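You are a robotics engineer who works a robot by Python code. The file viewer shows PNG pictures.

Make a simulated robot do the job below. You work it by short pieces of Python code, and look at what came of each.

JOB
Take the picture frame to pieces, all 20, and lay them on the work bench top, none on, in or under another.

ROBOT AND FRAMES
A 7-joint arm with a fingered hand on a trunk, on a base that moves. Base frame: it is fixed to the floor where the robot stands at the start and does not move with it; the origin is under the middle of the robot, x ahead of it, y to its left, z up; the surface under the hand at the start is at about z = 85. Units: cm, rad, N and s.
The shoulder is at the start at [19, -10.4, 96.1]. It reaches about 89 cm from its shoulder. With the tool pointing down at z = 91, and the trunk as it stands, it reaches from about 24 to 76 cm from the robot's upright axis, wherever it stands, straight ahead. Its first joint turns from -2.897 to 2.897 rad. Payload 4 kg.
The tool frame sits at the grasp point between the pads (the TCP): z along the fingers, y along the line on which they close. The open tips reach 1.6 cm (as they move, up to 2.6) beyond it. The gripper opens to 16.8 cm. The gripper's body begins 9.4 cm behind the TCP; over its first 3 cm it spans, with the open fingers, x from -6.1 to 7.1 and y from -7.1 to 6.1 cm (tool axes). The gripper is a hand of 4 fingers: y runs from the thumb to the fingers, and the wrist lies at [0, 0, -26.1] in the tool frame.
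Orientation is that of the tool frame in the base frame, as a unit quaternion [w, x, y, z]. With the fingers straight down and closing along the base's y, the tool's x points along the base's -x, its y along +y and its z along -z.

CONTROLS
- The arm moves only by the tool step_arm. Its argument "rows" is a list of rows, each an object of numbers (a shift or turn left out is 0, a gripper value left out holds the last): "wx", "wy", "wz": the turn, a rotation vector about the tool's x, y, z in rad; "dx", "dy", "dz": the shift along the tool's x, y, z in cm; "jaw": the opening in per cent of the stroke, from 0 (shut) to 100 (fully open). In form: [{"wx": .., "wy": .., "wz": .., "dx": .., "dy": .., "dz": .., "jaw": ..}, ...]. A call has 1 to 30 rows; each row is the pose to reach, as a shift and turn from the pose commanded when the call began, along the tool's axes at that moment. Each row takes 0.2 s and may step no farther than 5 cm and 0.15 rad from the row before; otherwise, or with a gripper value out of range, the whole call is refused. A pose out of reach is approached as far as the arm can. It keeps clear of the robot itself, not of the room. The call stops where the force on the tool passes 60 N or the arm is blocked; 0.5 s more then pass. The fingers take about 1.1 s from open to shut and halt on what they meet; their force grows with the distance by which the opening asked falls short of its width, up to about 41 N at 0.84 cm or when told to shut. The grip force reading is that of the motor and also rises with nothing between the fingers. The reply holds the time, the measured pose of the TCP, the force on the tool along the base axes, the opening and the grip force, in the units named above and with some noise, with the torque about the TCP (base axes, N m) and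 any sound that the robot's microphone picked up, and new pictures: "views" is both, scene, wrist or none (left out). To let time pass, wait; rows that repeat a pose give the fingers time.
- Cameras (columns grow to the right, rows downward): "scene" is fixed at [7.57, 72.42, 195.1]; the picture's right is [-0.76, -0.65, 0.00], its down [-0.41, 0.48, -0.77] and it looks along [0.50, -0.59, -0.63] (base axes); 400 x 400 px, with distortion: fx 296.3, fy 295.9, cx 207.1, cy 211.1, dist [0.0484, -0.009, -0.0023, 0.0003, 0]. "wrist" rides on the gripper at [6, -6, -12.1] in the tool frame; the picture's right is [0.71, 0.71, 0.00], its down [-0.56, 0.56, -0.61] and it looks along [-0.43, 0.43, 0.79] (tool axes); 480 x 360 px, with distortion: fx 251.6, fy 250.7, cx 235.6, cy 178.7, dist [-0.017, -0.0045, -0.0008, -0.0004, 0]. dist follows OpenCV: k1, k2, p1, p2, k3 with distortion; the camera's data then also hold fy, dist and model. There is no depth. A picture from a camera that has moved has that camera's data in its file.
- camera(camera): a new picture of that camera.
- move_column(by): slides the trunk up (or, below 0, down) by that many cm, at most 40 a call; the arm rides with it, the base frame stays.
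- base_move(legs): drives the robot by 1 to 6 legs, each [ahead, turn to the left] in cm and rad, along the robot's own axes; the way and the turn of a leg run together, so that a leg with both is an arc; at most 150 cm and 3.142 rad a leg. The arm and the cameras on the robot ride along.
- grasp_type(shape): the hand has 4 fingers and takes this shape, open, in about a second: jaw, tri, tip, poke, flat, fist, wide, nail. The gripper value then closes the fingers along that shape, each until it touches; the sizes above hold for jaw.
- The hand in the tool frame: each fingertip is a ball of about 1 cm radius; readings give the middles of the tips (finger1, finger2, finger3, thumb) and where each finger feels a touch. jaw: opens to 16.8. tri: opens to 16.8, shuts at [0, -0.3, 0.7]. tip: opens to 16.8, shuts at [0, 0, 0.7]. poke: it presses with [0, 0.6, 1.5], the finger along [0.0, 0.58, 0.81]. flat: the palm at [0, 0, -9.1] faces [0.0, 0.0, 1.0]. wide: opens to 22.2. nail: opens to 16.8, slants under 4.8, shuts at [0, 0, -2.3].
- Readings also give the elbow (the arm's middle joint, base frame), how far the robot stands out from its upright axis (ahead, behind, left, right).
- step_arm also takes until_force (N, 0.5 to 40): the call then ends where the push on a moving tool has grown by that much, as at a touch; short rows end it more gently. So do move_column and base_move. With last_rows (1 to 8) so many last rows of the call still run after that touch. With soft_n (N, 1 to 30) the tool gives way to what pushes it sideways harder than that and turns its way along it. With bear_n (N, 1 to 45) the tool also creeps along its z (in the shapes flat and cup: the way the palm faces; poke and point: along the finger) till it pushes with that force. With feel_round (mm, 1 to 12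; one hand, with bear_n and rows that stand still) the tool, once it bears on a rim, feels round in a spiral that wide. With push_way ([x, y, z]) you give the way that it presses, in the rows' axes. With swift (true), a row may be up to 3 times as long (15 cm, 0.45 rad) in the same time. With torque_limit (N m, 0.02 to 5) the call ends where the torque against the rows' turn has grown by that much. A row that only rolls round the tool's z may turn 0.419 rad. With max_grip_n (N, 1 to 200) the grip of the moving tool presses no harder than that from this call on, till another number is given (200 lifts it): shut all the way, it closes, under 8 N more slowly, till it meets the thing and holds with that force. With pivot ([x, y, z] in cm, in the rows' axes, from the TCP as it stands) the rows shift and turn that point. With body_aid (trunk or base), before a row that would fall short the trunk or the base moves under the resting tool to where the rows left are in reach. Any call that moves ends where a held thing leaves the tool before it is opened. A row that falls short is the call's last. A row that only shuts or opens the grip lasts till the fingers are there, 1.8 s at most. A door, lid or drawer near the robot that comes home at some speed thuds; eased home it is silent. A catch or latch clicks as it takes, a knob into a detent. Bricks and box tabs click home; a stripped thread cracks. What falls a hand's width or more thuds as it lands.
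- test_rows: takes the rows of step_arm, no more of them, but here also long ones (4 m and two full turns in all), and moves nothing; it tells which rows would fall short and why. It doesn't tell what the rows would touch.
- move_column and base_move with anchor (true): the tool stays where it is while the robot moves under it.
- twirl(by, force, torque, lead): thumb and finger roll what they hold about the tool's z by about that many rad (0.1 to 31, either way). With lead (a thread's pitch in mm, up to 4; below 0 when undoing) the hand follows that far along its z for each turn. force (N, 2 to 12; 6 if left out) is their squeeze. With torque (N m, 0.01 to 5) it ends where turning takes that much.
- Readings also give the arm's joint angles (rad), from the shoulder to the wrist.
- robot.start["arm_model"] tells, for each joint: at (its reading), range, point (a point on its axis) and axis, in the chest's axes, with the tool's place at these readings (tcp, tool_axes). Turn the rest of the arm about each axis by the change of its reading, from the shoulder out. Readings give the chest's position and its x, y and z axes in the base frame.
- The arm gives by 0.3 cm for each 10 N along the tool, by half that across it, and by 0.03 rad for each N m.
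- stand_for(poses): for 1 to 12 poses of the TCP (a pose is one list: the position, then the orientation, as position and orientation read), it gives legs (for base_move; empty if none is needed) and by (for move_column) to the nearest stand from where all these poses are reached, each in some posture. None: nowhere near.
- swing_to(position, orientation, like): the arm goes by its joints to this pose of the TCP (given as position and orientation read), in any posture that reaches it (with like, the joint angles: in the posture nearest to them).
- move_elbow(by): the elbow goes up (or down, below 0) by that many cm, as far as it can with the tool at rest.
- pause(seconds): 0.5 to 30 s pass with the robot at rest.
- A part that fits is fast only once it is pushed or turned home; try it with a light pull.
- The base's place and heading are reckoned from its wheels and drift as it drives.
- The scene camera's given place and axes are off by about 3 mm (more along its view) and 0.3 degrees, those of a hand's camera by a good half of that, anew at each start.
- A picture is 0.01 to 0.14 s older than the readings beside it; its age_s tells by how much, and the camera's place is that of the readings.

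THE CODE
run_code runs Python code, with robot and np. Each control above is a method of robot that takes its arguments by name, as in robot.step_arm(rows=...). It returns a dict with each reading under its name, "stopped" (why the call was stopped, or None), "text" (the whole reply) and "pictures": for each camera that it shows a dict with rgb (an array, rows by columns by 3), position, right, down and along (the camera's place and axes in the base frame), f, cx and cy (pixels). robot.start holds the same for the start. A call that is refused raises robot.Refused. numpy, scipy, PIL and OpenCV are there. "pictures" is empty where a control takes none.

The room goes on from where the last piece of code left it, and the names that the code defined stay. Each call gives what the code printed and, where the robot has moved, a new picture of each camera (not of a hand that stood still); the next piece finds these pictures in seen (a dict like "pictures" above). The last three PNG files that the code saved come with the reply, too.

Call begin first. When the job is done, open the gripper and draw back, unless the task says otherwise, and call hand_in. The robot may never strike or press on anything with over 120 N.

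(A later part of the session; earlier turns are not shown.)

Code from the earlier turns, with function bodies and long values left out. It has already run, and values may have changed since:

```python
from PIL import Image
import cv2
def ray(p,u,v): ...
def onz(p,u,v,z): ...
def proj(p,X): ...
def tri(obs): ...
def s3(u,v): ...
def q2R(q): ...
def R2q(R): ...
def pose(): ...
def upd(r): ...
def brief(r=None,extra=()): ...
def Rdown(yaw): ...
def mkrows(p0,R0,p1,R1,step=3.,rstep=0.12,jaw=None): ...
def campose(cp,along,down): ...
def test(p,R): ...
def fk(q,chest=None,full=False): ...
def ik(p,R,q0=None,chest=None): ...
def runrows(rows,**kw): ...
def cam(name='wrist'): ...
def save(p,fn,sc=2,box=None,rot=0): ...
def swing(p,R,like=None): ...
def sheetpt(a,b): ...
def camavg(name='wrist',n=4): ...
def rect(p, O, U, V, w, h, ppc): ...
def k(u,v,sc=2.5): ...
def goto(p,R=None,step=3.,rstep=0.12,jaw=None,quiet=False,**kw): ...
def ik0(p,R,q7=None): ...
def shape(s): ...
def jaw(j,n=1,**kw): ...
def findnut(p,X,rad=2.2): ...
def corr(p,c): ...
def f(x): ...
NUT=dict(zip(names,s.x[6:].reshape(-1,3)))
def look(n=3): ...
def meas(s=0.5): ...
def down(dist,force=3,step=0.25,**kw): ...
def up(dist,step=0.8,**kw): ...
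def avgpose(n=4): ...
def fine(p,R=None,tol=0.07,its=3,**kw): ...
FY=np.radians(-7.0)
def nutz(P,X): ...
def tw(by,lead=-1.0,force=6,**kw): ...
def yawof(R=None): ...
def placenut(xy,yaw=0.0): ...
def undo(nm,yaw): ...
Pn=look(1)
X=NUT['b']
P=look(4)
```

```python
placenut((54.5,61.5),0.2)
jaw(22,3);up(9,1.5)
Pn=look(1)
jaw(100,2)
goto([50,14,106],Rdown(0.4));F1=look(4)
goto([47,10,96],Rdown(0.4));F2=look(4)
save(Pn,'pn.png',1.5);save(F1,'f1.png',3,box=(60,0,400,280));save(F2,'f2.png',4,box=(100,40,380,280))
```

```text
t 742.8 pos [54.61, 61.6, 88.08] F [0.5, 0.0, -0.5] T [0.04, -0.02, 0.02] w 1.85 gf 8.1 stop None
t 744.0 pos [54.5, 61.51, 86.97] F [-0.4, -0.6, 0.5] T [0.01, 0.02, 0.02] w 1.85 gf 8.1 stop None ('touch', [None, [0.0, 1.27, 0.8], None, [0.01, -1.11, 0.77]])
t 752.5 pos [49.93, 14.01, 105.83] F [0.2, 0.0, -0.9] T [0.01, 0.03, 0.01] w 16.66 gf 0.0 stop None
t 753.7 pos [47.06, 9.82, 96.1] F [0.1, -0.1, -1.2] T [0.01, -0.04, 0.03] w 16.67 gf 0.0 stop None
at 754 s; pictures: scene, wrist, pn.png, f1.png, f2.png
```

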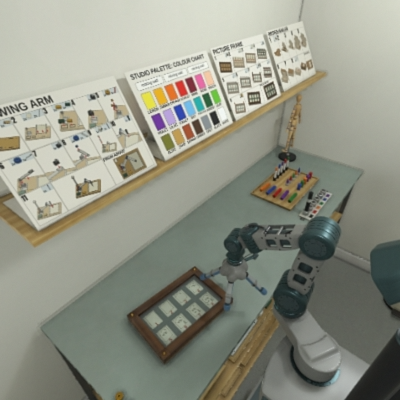

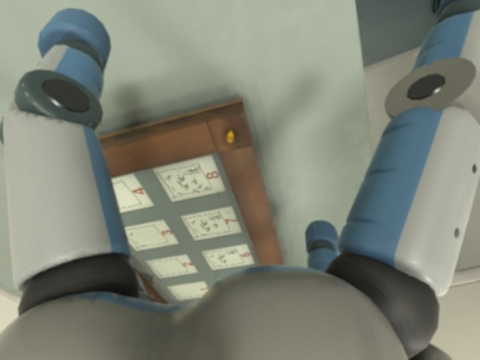

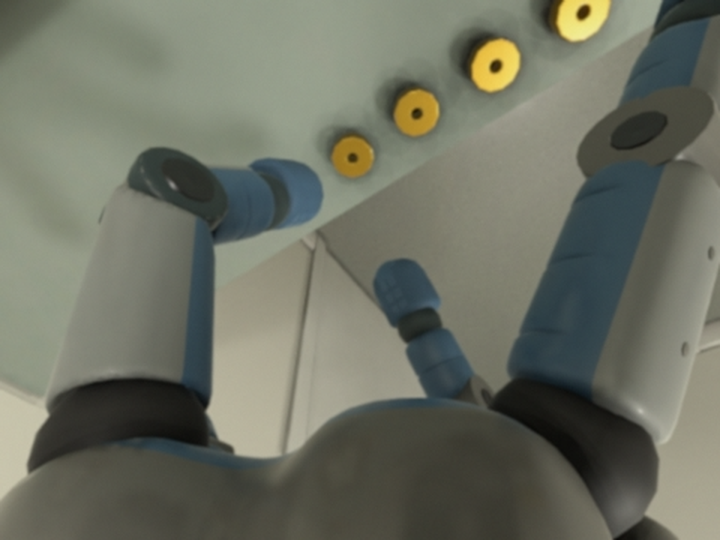

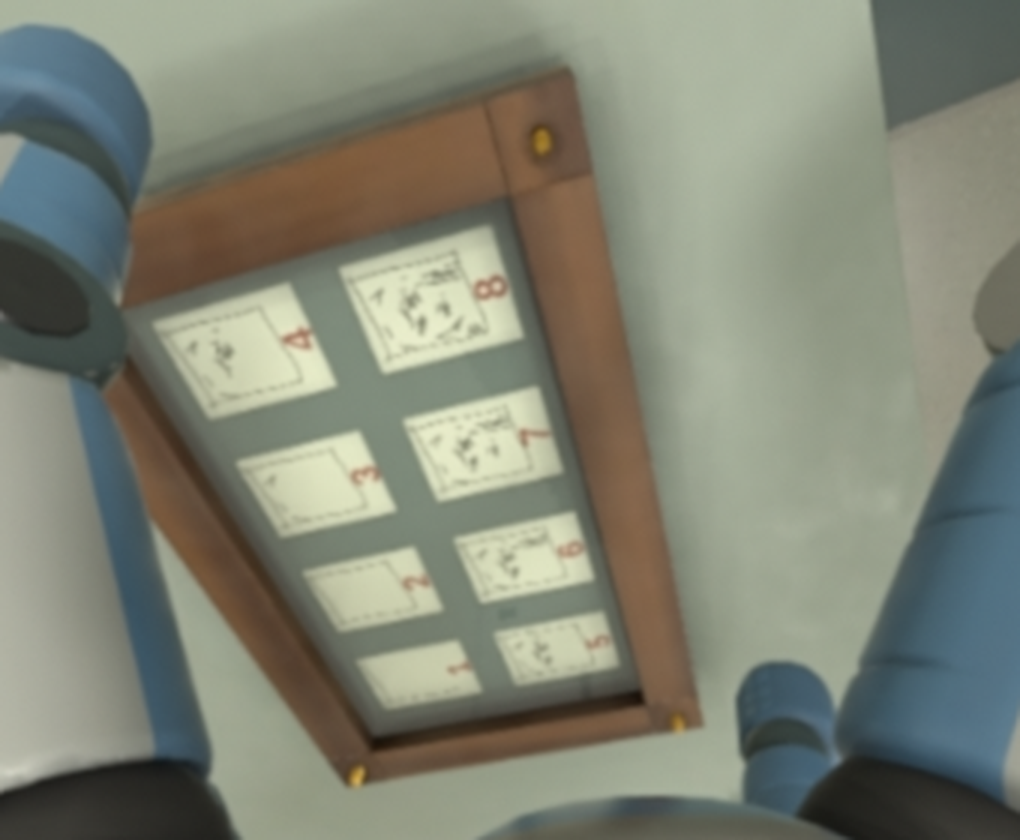

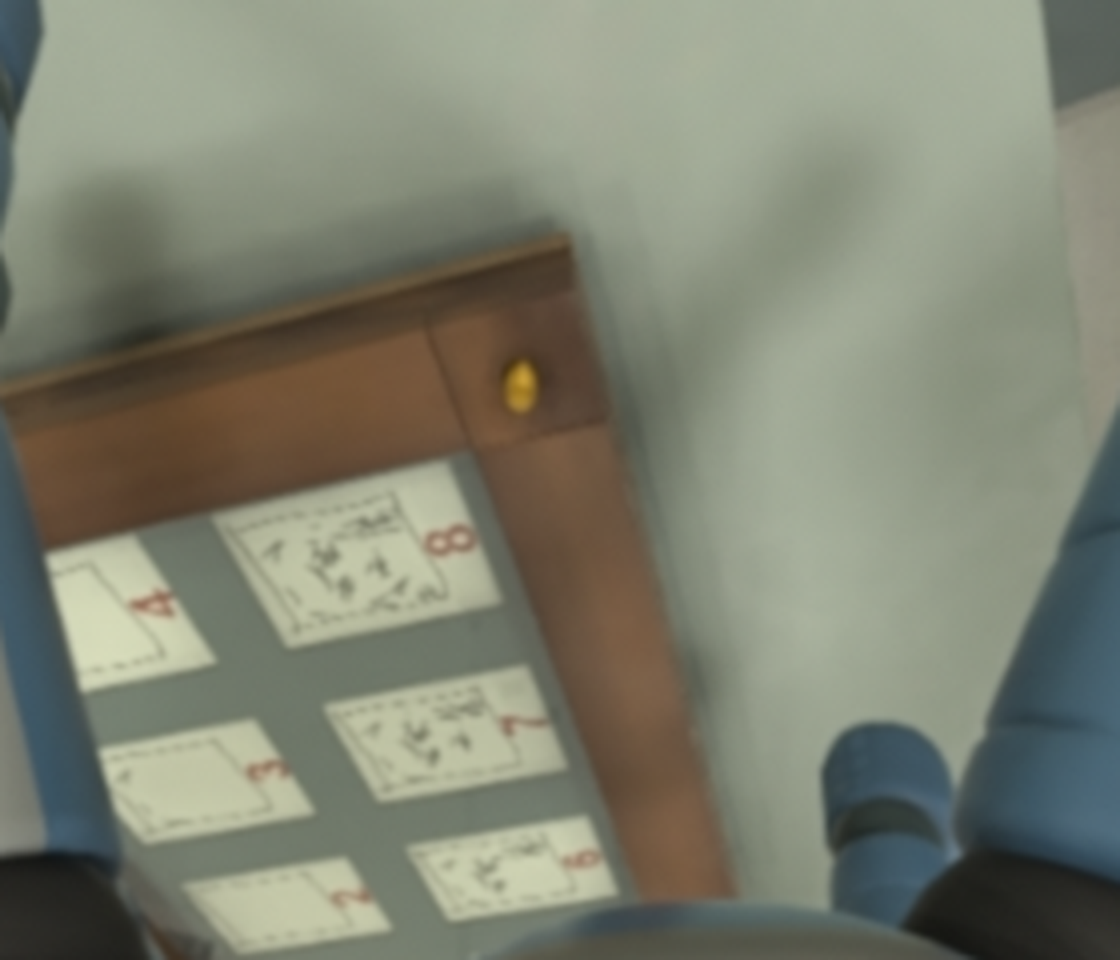

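```python
FC=np.mean([NUT[n_] for n_ in 'abcd'],0);FC[2]=0
def axes(fy): return np.array([np.cos(fy),np.sin(fy),0]),np.array([-np.sin(fy),np.cos(fy),0])
FU,FV=axes(FY)
def fp(u,v,z): return FC+u*FU+v*FV+[0,0,z]
def topview(P,z,cu=0,cv=0,w=44,h=32,ppc=25,grid=1,C=None,UV=None):
    # image right = -v, image up = +u (as seen by the robot)
    C=FC if C is None else np.array([C[0],C[1],0.]);U_,V_=(FU,FV) if UV is None else UV
    O=C+(cu+h/2)*U_+(cv+w/2)*V_+[0,0,z]
    im=rect(P,O,-V_,-U_,w,h,ppc).copy()
    if grid:
        for vv in range(int(np.ceil(cv-w/2)),int(cv+w/2)+1):
            x=int(round((cv+w/2-vv)*ppc-.5))
            for uu in range(int(np.ceil(cu-h/2)),int(cu+h/2)+1):
                if vv%grid==0 and uu%grid==0:
                    y=int(round((cu+h/2-uu)*ppc-.5));cv2.circle(im,(x,y),2 if (vv%5==0 and uu%5==0) else 1,(255,0,0) if (vv%5==0 and uu%5==0) else (0,0,255),-1)
            if vv%5==0: cv2.putText(im,str(vv),(x-8,14),0,0.5,(255,0,0),1)
        for uu in range(int(np.ceil(cu-h/2)),int(cu+h/2)+1):
            if uu%5==0: cv2.putText(im,str(uu),(2,int((cu+h/2-uu)*ppc)+5),0,0.5,(255,0,0),1)
    return im
Image.fromarray(topview(F1,88.95)).save('t1.png')
Image.fromarray(topview(F1,86.3)).save('t2.png')
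jaw(29,2)
Rg=Rdown(FY-np.pi/2)
goto(fp(-10.5,0,96),Rg)
goto(fp(-10.5,0,91.2),Rg)
save(look(),'p1.png',2)
```

```text
t 760.2 pos [49.67, 27.51, 95.91] F [0.1, -0.2, 0.0] T [0.01, -0.01, -0.01] w 4.88 gf 0.1 stop None
t 761.0 pos [49.9, 27.38, 91.34] F [-1.0, 0.2, -0.2] T [0.01, 0.02, -0.02] w 4.88 gf 0.1 stop None
at 761 s; pictures: scene, wrist, t1.png, t2.png, p1.png
```

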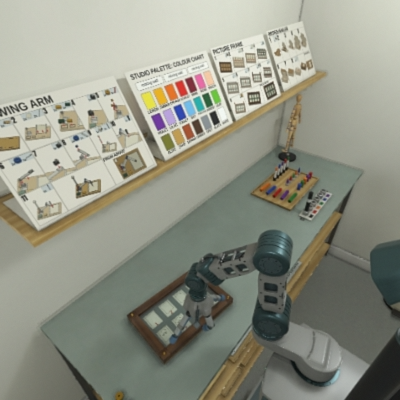

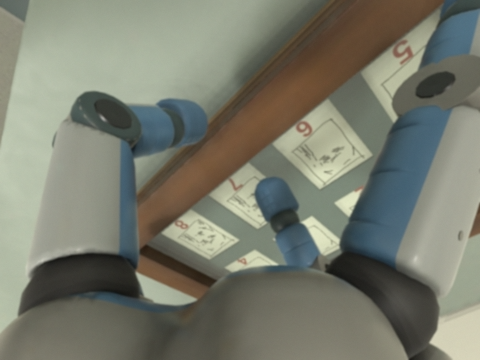

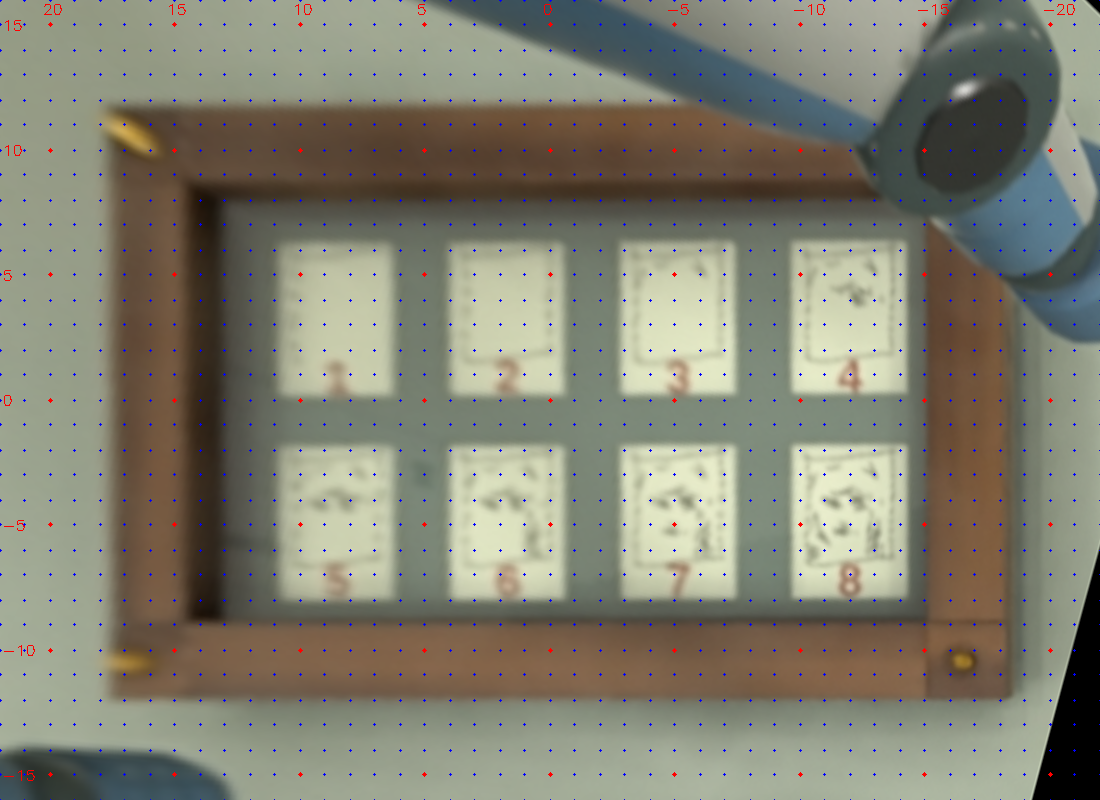

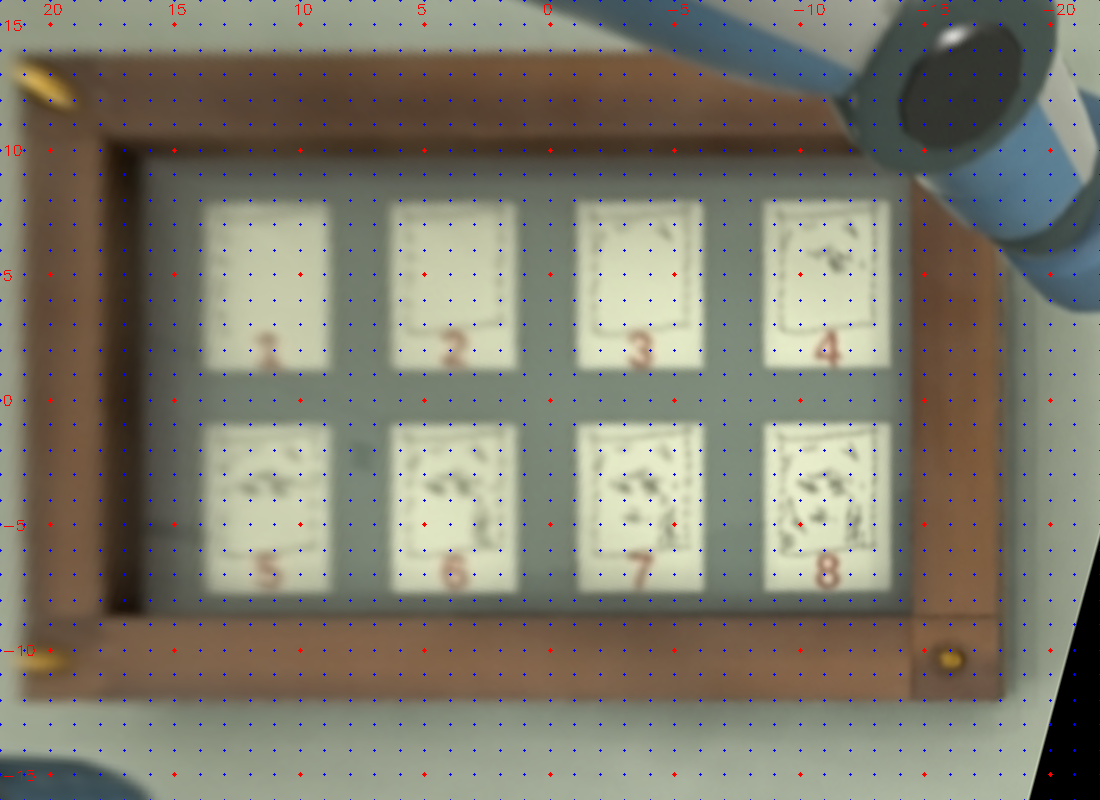

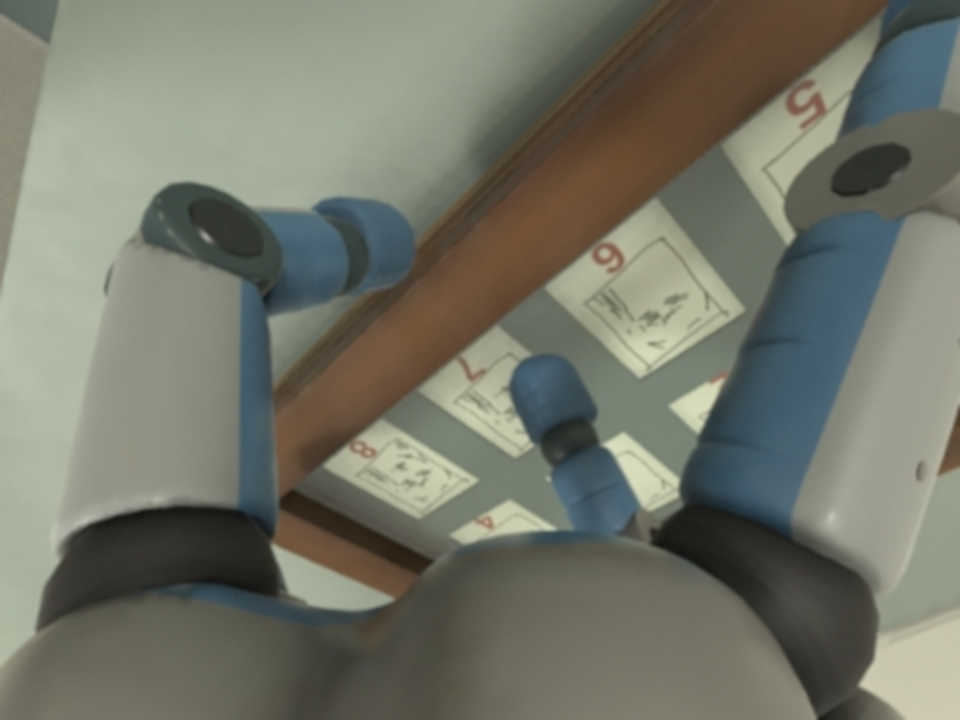

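```python
goto(fp(-10.4,0,90.2),Rg,step=0.5)
r=down(1.2,2.5,0.3);brief(r,['touch']);r=meas();brief(r,['touch','mean force'])
```

```text
t 762.0 pos [50.0, 27.37, 90.17] F [0.2, 0.4, 0.6] T [0.01, 0.02, -0.03] w 4.88 gf 0.1 stop None
t 763.4 pos [50.02, 27.4, 89.28] F [0.0, -0.3, 1.2] T [0.03, -0.07, -0.04] w 4.89 gf 0.0 stop stopped in row 4: the force on the tool changed by as much as was asked; the commanded pose now lies on the row's line, as far along as the tool got ('touch', [None, [-0.4, 3.54, 1.82], None, None])
t 763.9 pos [50.02, 27.39, 89.29] F [-0.1, 0.1, 0.3] T [-0.01, -0.03, 0.0] w 4.89 gf 0.0 stop None ('touch', [None, [-0.39, 3.44, 1.83], None, None]) ('mean force', [0.23, 0.32, 1.28])
at 764 s; pictures: scene, wrist
```

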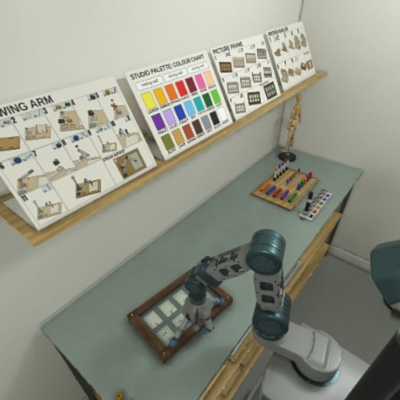

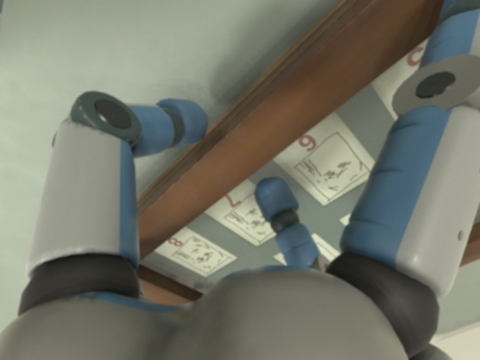

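```python
up(0.12)
r=jaw(0,3,max_grip_n=15);brief(r,['touch'])
r=up(0.6,0.2,until_force=8);brief(r,['touch']);r=meas();brief(r,['mean force'])
r=up(2.4,0.4,until_force=8);brief(r,['touch']);r=meas(1);brief(r,['mean force'])
```

```text
t 766.4 pos [50.02, 27.48, 89.36] F [-2.2, 1.3, 1.1] T [-0.03, 0.01, 0.02] w 2.63 gf 14.6 stop None ('touch', [[11.17, -0.03, 0.48], [-0.06, 1.52, 0.69], [-11.4, 0.02, 0.37], [0.06, -1.61, 0.63]])
t 767.5 pos [49.9, 27.34, 89.87] F [0.1, 1.7, -1.3] T [-0.01, 0.0, -0.04] w 2.63 gf 14.9 stop None ('touch', [[11.25, -0.02, 0.51], [-0.04, 1.56, 0.78], [-11.19, -0.02, 0.49], [0.02, -1.6, 0.62]])
t 768.0 pos [49.88, 27.34, 89.86] F [0.8, 1.2, -0.5] T [0.05, -0.02, -0.05] w 2.66 gf 14.9 stop None ('mean force', [0.62, 0.77, -0.74])
t 769.9 pos [50.01, 27.5, 92.4] F [-1.4, -0.6, -0.5] T [0.02, 0.0, 0.05] w 2.66 gf 15.1 stop None ('touch', [[11.18, -0.02, 0.42], [-0.01, 1.49, 0.67], [-11.24, -0.07, 0.56], [-0.01, -1.58, 0.58]])
t 770.9 pos [49.98, 27.5, 92.39] F [0.5, 0.0, -1.4] T [-0.02, -0.02, 0.02] w 2.66 gf 14.9 stop None ('mean force', [0.09, -0.49, -1.17])
at 771 s; pictures: scene, wrist
```

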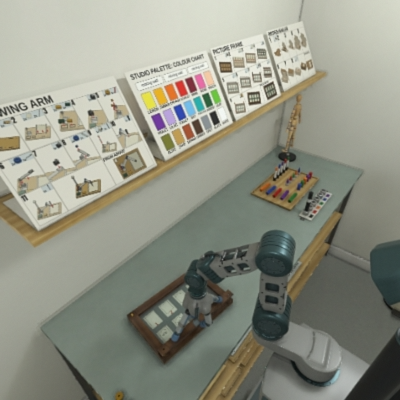

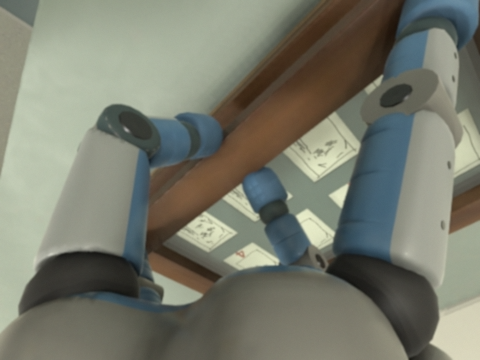

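```python
goto(fp(-10.4,0,96),quiet=True)
goto([56,45,96],Rdown(-0.8),step=2,rstep=0.08,quiet=True)
goto([59,57.3,96],Rdown(0),step=2,rstep=0.08)
goto([59,57.3,88.0],Rdown(0),step=1.2)
r=down(1.5,2.5,0.3);brief(r,['touch'])
```

```text
t 777.1 pos [58.97, 57.11, 96.06] F [0.4, 0.1, -0.7] T [-0.01, -0.02, 0.02] w 2.59 gf 14.7 stop None
t 779.0 pos [59.02, 57.39, 88.19] F [0.2, -0.5, -0.5] T [0.0, 0.01, -0.03] w 2.59 gf 15.3 stop None
t 780.6 pos [58.99, 57.31, 86.83] F [-0.1, 0.3, 0.5] T [-0.01, 0.01, -0.04] w 2.59 gf 14.9 stop stopped in row 5: the force on the tool changed by as much as was asked; the commanded pose now lies on the row's line, as far along as the tool got ('touch', [[11.31, -0.03, 0.52], [-0.04, 1.53, 0.6], [-11.19, -0.02, 0.45], [-0.03, -1.61, 0.67]])
at 781 s; pictures: scene, wrist
```

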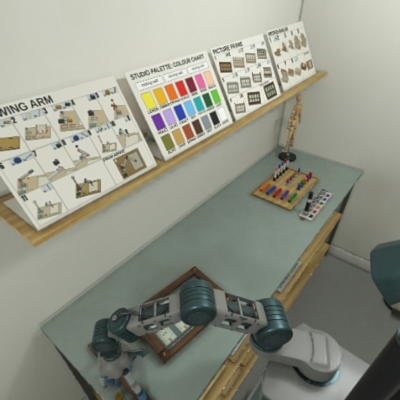

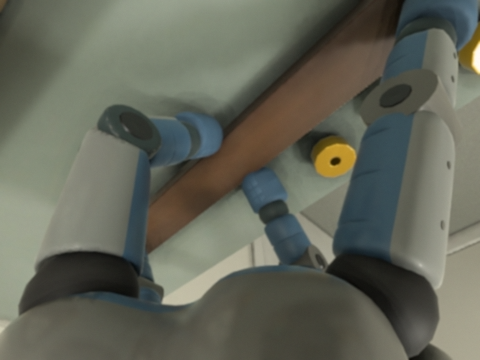

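```python
jaw(23,3);up(2,0.7);up(8,2)
Pn=look(1)
jaw(29,1)
def pickbar(C,Rg,z=89.4):
    goto([C[0],C[1],96],Rg,quiet=True)
    goto([C[0],C[1],91.2],Rg,quiet=True)
    r=goto([C[0],C[1],z],Rg,step=0.4,until_force=3)
    if r['stopped']: return False
    r=jaw(0,3,max_grip_n=15);brief(r,['touch'])
    r=up(0.6,0.2,until_force=8)
    if r['stopped']: brief();return False
    r=up(2.4,0.4,until_force=8);r=meas(1);brief(r,['mean force','touch'])
    return True
print(pickbar(fp(10.4,0,0),Rg))
save(Pn,'pn.png',1.5)
```

```text
t 790.6 pos [70.51, 24.86, 89.34] F [0.1, 0.7, -0.7] T [0.0, 0.03, -0.01] w 4.82 gf 0.1 stop None
t 792.7 pos [70.51, 24.87, 89.36] F [-0.7, 0.4, 0.4] T [-0.01, -0.03, -0.01] w 2.65 gf 14.7 stop None ('touch', [[11.36, 0.03, 0.31], [-0.05, 1.65, 0.7], [-11.29, 0.03, 0.39], [0.01, -1.48, 0.55]])
t 796.2 pos [70.61, 24.84, 92.23] F [-0.6, -0.4, -0.6] T [0.02, 0.0, -0.02] w 2.65 gf 14.3 stop None ('mean force', [0.06, 0.17, -0.94]) ('touch', [[11.39, -0.02, 0.29], [-0.02, 1.64, 0.69], [-11.28, -0.05, 0.32], [-0.02, -1.49, 0.54]])
True
at 796 s; pictures: scene, wrist, pn.png
```

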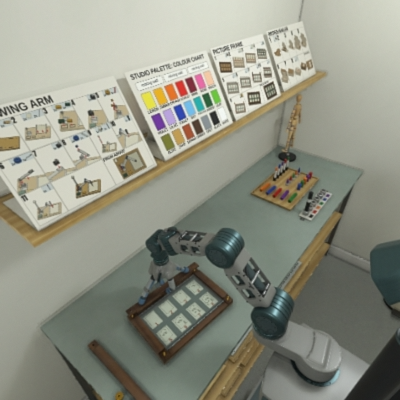

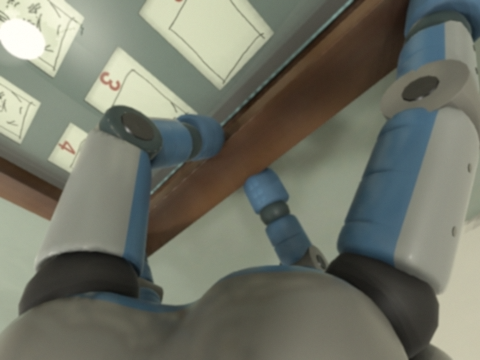

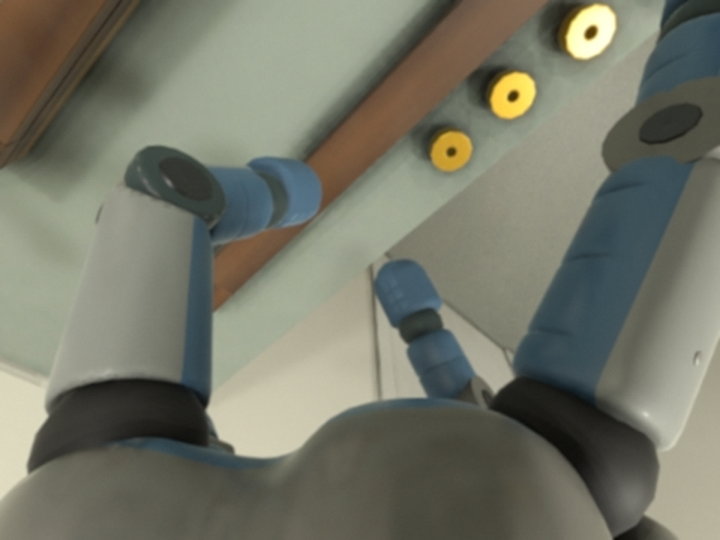

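```python
def putbar(xy,yaw,z0=88.0):
    goto(pose()[0]*[1,1,0]+[0,0,96],quiet=True)
    goto([xy[0],xy[1],96],Rdown(yaw),step=2,rstep=0.08,quiet=True)
    r=goto([xy[0],xy[1],z0],Rdown(yaw),step=1.2)
    if r['bad']: return False
    r=down(1.6,2.5,0.3);brief(r,['touch'])
    jaw(23,3);up(2,0.7);up(8,2);return True
putbar((59,51.2),0)
jaw(100,2)
goto([52,24,101],Rdown(-0.9));F1=look(4)
goto([64,24,97],Rdown(-0.9));F2=look(4)
save(F1,'f1.png',2.5);save(F2,'f2.png',2.5)
```

```text
t 803.8 pos [58.94, 51.13, 87.8] F [0.7, -0.2, -1.5] T [0.03, -0.01, 0.02] w 2.62 gf 15.1 stop None
t 805.5 pos [58.88, 51.37, 86.84] F [-0.8, 0.0, 0.9] T [-0.02, -0.1, 0.0] w 2.62 gf 14.7 stop stopped in row 6: the force on the tool changed by as much as was asked; the commanded pose now lies on the row's line, as far along as the tool got ('touch', [[11.33, -0.05, 0.4], [-0.06, 1.57, 0.5], [-11.28, 0.0, 0.31], [0.0, -1.52, 0.66]])
t 813.0 pos [51.86, 24.07, 100.7] F [0.0, -0.6, -0.2] T [-0.04, 0.0, -0.04] w 16.77 gf 0.0 stop None
t 814.5 pos [64.03, 24.12, 97.14] F [-0.5, 1.2, -0.2] T [0.02, 0.0, -0.03] w 16.77 gf 0.1 stop None
at 814 s; pictures: scene, wrist, f1.png, f2.png
```

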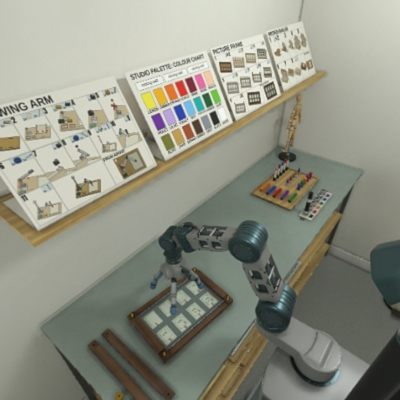

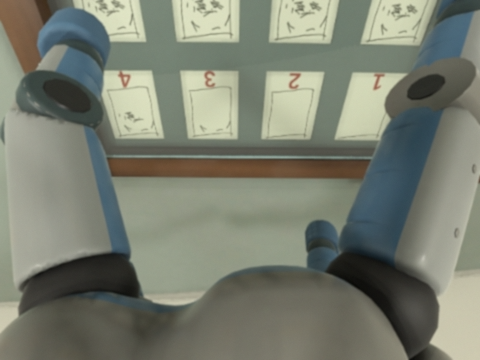

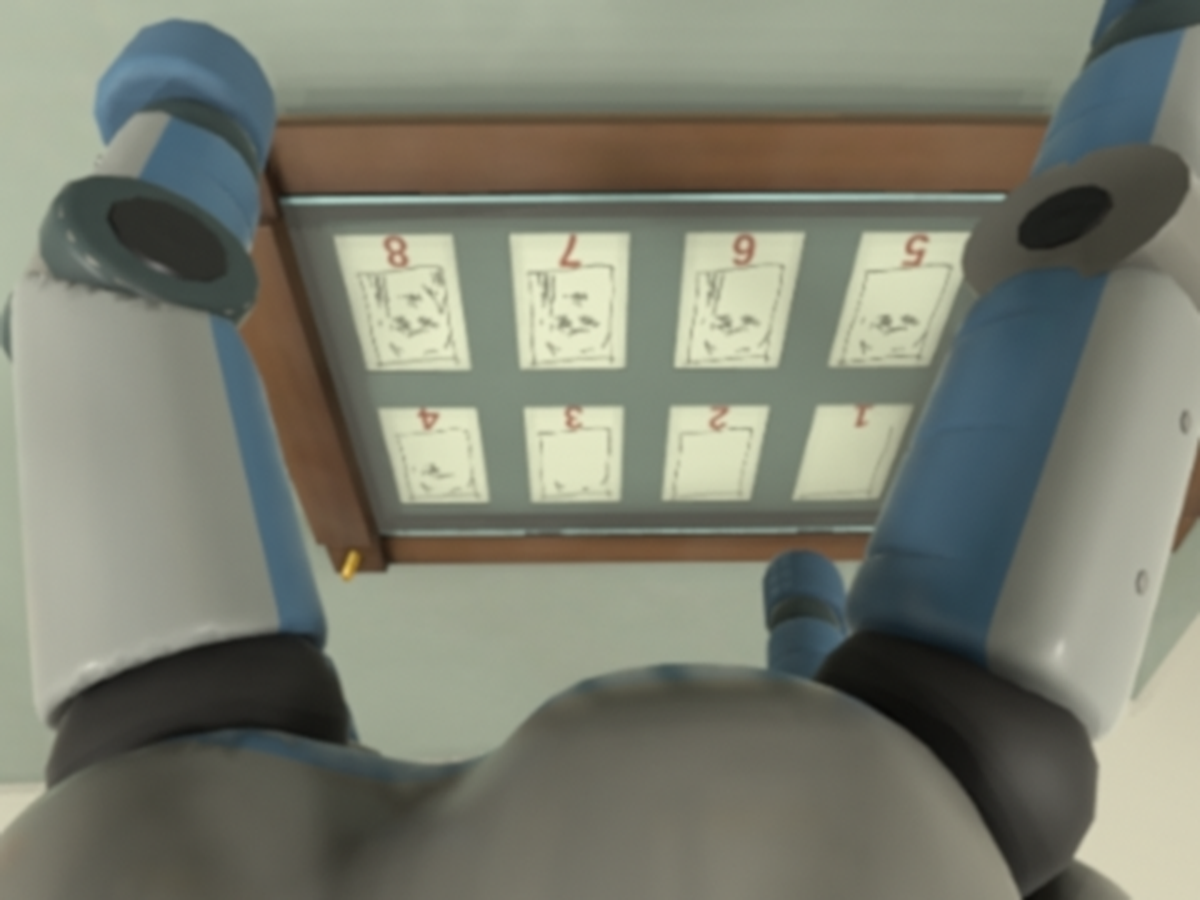

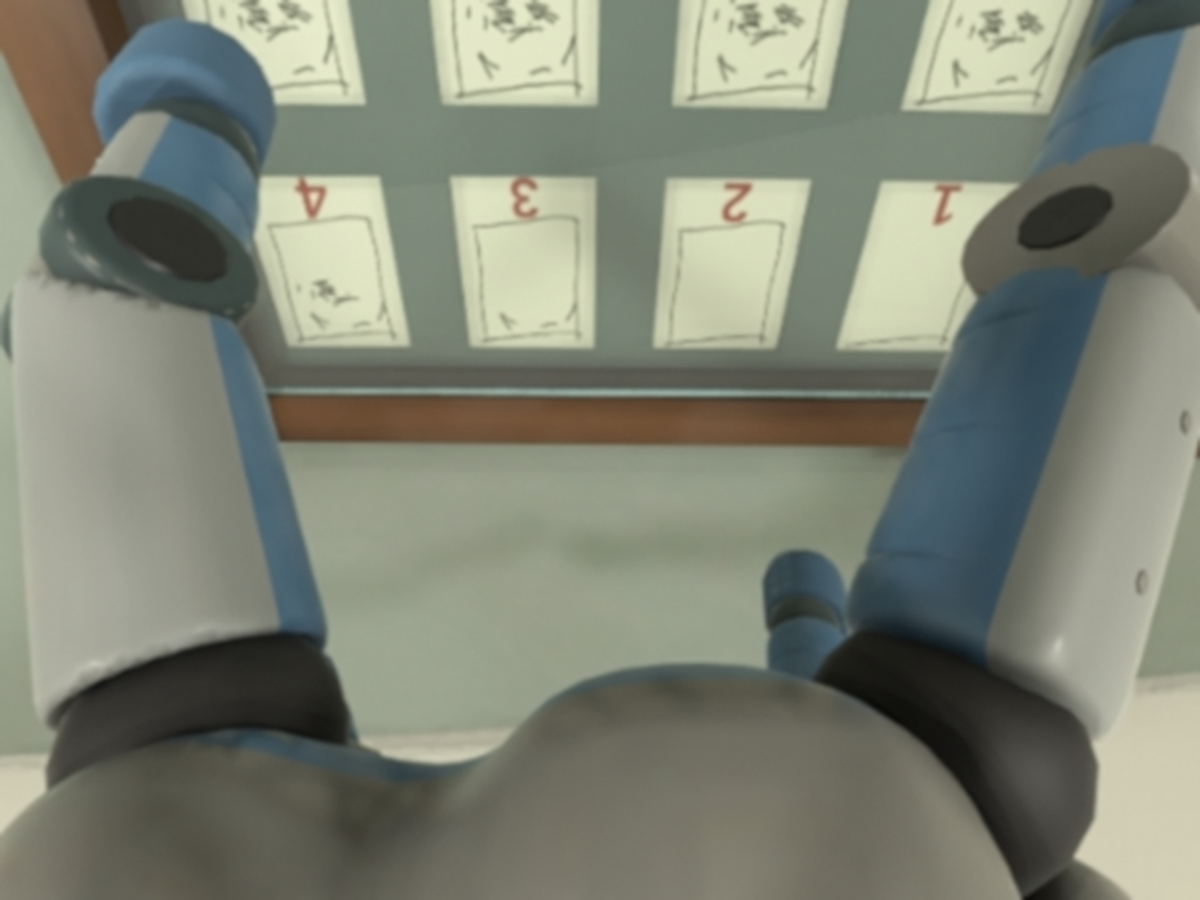

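```python
def pickbar(C,Rg,z=89.4,j=12):
    goto([C[0],C[1],96],Rg,quiet=True)
    goto([C[0],C[1],91.2],Rg,quiet=True)
    r=goto([C[0],C[1],z],Rg,step=0.4,until_force=3)
    if r['stopped']: return False
    r=jaw(j,4,max_grip_n=15);brief(r,['touch','fingertips'])
    r=up(0.6,0.2,until_force=8)
    if r['stopped']: brief();return False
    r=up(2.4,0.4,until_force=8);r=meas(1);brief(r,['mean force','touch'])
    return True
jaw(29,2)
print(pickbar(fp(0,-16.5,0),Rdown(FY)))
print(test([79,1.5,87],Rdown(-np.pi/2)));print(test([79,1.5,96],Rdown(-np.pi/2)))
```

```text
t 821.3 pos [58.22, 9.73, 89.25] F [-0.9, -0.7, 1.5] T [0.01, 0.0, 0.03] w 4.76 gf 0.1 stop stopped in row 5: the force on the tool changed by as much as was asked; the commanded pose now lies on the row's line, as far along as the tool got
False
every row is in reach
fingertips at the last pose, as now bent (base frame): [[78.9, 13.9, 88.3], [82.3, 1.5, 86.5], [79.0, -11.0, 88.4], [75.6, 1.5, 86.3]]
every row is in reach
fingertips at the last pose, as now bent (base frame): [[78.9, 13.9, 97.3], [82.2, 1.5, 95.5], [78.9, -11.0, 97.4], [75.5, 1.5, 95.3]]
at 821 s; pictures: scene, wrist
```

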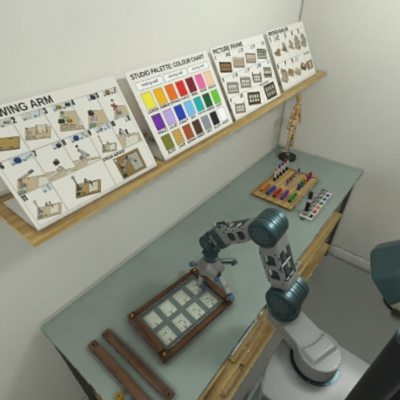

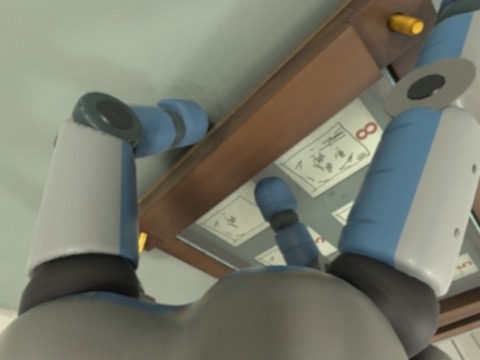

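```python
def grablift(j=12):
    r=jaw(j,4,max_grip_n=15);brief(r,['touch','fingertips'])
    r=up(0.6,0.2,until_force=8)
    if r['stopped']: brief();return False
    r=up(2.4,0.4,until_force=8);r=meas(1);brief(r,['mean force','touch'])
    return True
up(0.12);grablift()
```

```text
t 823.3 pos [58.25, 9.73, 89.35] F [0.0, -0.9, 1.9] T [0.03, -0.03, 0.0] w 2.77 gf 15.3 stop None ('touch', [[10.71, 0.15, -0.39], [0.01, 1.67, 0.54], [-10.78, 0.08, -0.52], [0.01, -1.39, 0.59]]) ('fingertips', [[11.57, 0.08, -0.52], [0.03, 2.26, 0.62], [-11.49, -0.05, -0.62], [0.01, -2.11, 0.64]])
t 826.9 pos [58.18, 9.68, 92.16] F [0.5, -0.5, -1.4] T [-0.01, 0.03, 0.0] w 2.72 gf 15.0 stop None ('mean force', [-0.27, -0.06, -0.54]) ('touch', [[10.95, -0.03, 0.84], [0.05, 1.71, 0.59], [-10.24, -0.01, 1.21], [0.02, -1.39, 0.57]])
at 827 s; pictures: scene, wrist
```

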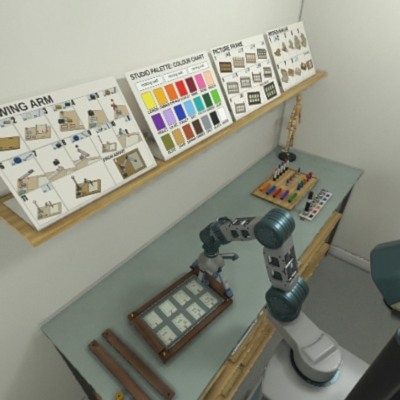

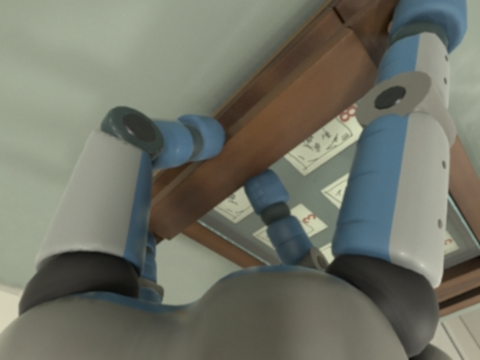

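```python
brief(extra=['fingertips'])
putbar((79,1.5),-np.pi/2)
jaw(29,2)
ok=pickbar(fp(0,16.5,0),Rdown(FY),z=89.5);print(ok)
```

```text
t 826.9 pos [58.18, 9.68, 92.16] F [0.5, -0.5, -1.4] T [-0.01, 0.03, 0.0] w 2.72 gf 15.0 stop None ('fingertips', [[10.88, 0.0, -0.13], [0.03, 2.26, 0.62], [-10.19, 0.01, 0.33], [0.01, -2.11, 0.64]])
t 834.0 pos [78.8, 1.21, 88.05] F [0.1, -1.1, -0.6] T [0.02, 0.0, -0.01] w 2.71 gf 15.4 stop None
t 835.8 pos [78.93, 1.28, 86.74] F [0.1, -0.6, 2.0] T [-0.18, -0.01, -0.05] w 2.71 gf 14.7 stop stopped in row 6: the force on the tool changed by as much as was asked; the commanded pose now lies on the row's line, as far along as the tool got ('touch', [None, [-0.09, 1.66, 0.56], [-10.05, -0.06, 1.12], [0.06, -1.46, 0.65]])
t 846.2 pos [62.44, 42.58, 89.82] F [0.3, -0.3, 0.7] T [0.02, 0.05, -0.01] w 4.85 gf 0.0 stop None
t 848.0 pos [62.44, 42.48, 89.94] F [0.5, -2.6, 5.0] T [0.01, 0.06, 0.01] w 3.03 gf 15.1 stop None ('touch', [[10.91, -0.12, 0.17], [-0.01, 1.64, 1.24], [-10.48, 0.07, 0.25], [-0.02, -1.38, 0.65]]) ('fingertips', [[11.34, -0.01, -0.48], [0.02, 1.6, 0.31], [-11.28, 0.05, -0.3], [0.02, -2.16, 0.5]])
t 851.7 pos [62.39, 42.62, 92.72] F [0.6, 0.8, 0.4] T [-0.02, -0.03, 0.0] w 2.81 gf 15.3 stop None ('mean force', [0.18, 0.04, -0.54]) ('touch', [None, [-0.04, 1.7, 1.41], None, [-0.06, -1.25, 0.53]])
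True
at 852 s; pictures: scene, wrist
```

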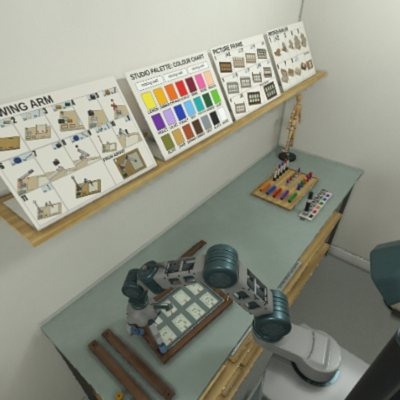

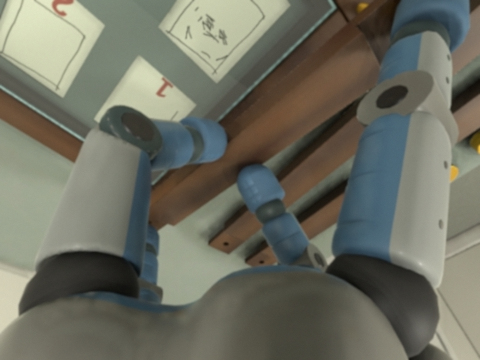

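```python
r=meas(1);brief(r,['touch','fingertips'])
goto([76,38,93.5],Rdown(-0.7),step=1.2,rstep=0.05)
goto([79,27.5,93.5],Rdown(-np.pi/2),step=1.2,rstep=0.06);brief(extra=['touch'])
r=goto([79,27.5,88.6],Rdown(-np.pi/2),step=1.0)
r=down(2.0,2.5,0.3);brief(r,['touch'])
```

```text
t 852.7 pos [62.39, 42.62, 92.72] F [0.3, 0.7, -1.1] T [-0.01, 0.01, 0.02] w 2.76 gf 15.4 stop None ('touch', [None, [-0.02, 1.74, 1.31], None, [0.02, -1.35, 0.6]]) ('fingertips', [[11.03, 0.01, -0.1], [0.0, 1.75, 0.26], [-9.67, 0.02, 0.49], [-0.04, -1.94, 0.49]])
t 855.6 pos [76.13, 38.1, 93.63] F [0.2, -0.3, -0.4] T [0.01, -0.01, 0.0] w 2.76 gf 15.4 stop None
t 859.0 pos [78.86, 27.41, 93.28] F [0.4, 0.5, -0.9] T [0.0, -0.01, 0.0] w 2.74 gf 15.4 stop None
t 859.0 pos [78.86, 27.41, 93.28] F [0.4, 0.5, -0.9] T [0.0, -0.01, 0.0] w 2.74 gf 15.4 stop None ('touch', [None, [0.01, 1.56, 1.41], None, [0.02, -1.3, 0.72]])
t 860.4 pos [78.84, 27.45, 88.73] F [-0.1, -0.1, 0.3] T [-0.03, 0.01, -0.03] w 2.74 gf 15.3 stop None
t 862.0 pos [79.2, 27.55, 87.69] F [-0.1, -0.2, -0.1] T [-0.01, -0.05, -0.03] w 2.73 gf 15.4 stop stopped in row 6: the force on the tool changed by as much as was asked; the commanded pose now lies on the row's line, as far along as the tool got ('touch', [None, [0.11, 1.64, 1.42], None, [0.04, -1.47, 0.72]])
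at 862 s; pictures: scene, wrist
```

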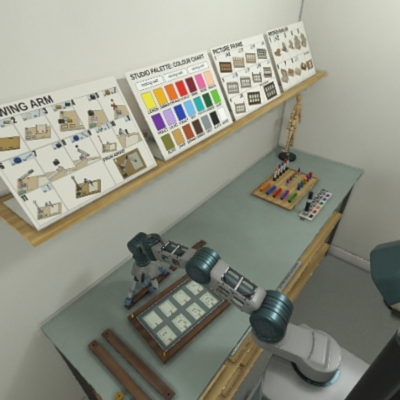

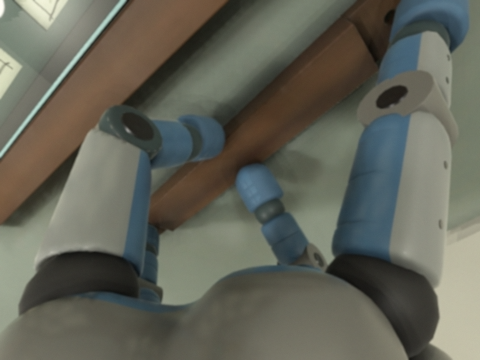

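```python
down(0.3,2.5,0.3)
jaw(25,3);up(2,0.7);up(8,2)
shape('jaw')
goto([60,22,104],Rdown(-0.9));G0=look(4)
goto([50,14,106],Rdown(0.4));G1=look(4)
goto([47,9,93.5],Rdown(0.0));G2=look(6)
save(G0,'g0.png',2.5);Image.fromarray(topview(G1,87.5)).save('t1.png');save(G2,'g2.png',5,box=(120,60,360,270))
```

```text
t 869.6 pos [60.03, 21.94, 104.26] F [0.5, 0.6, 0.1] T [-0.03, 0.04, 0.0] w 16.75 gf 0.0 stop None
t 872.3 pos [49.95, 14.05, 105.8] F [0.5, -0.4, -0.2] T [-0.01, 0.01, 0.01] w 16.75 gf 0.0 stop None
t 873.7 pos [47.1, 9.04, 93.69] F [0.4, -1.1, 0.1] T [0.0, 0.0, 0.03] w 16.75 gf 0.0 stop None
at 874 s; pictures: scene, wrist, g0.png, t1.png, g2.png
```

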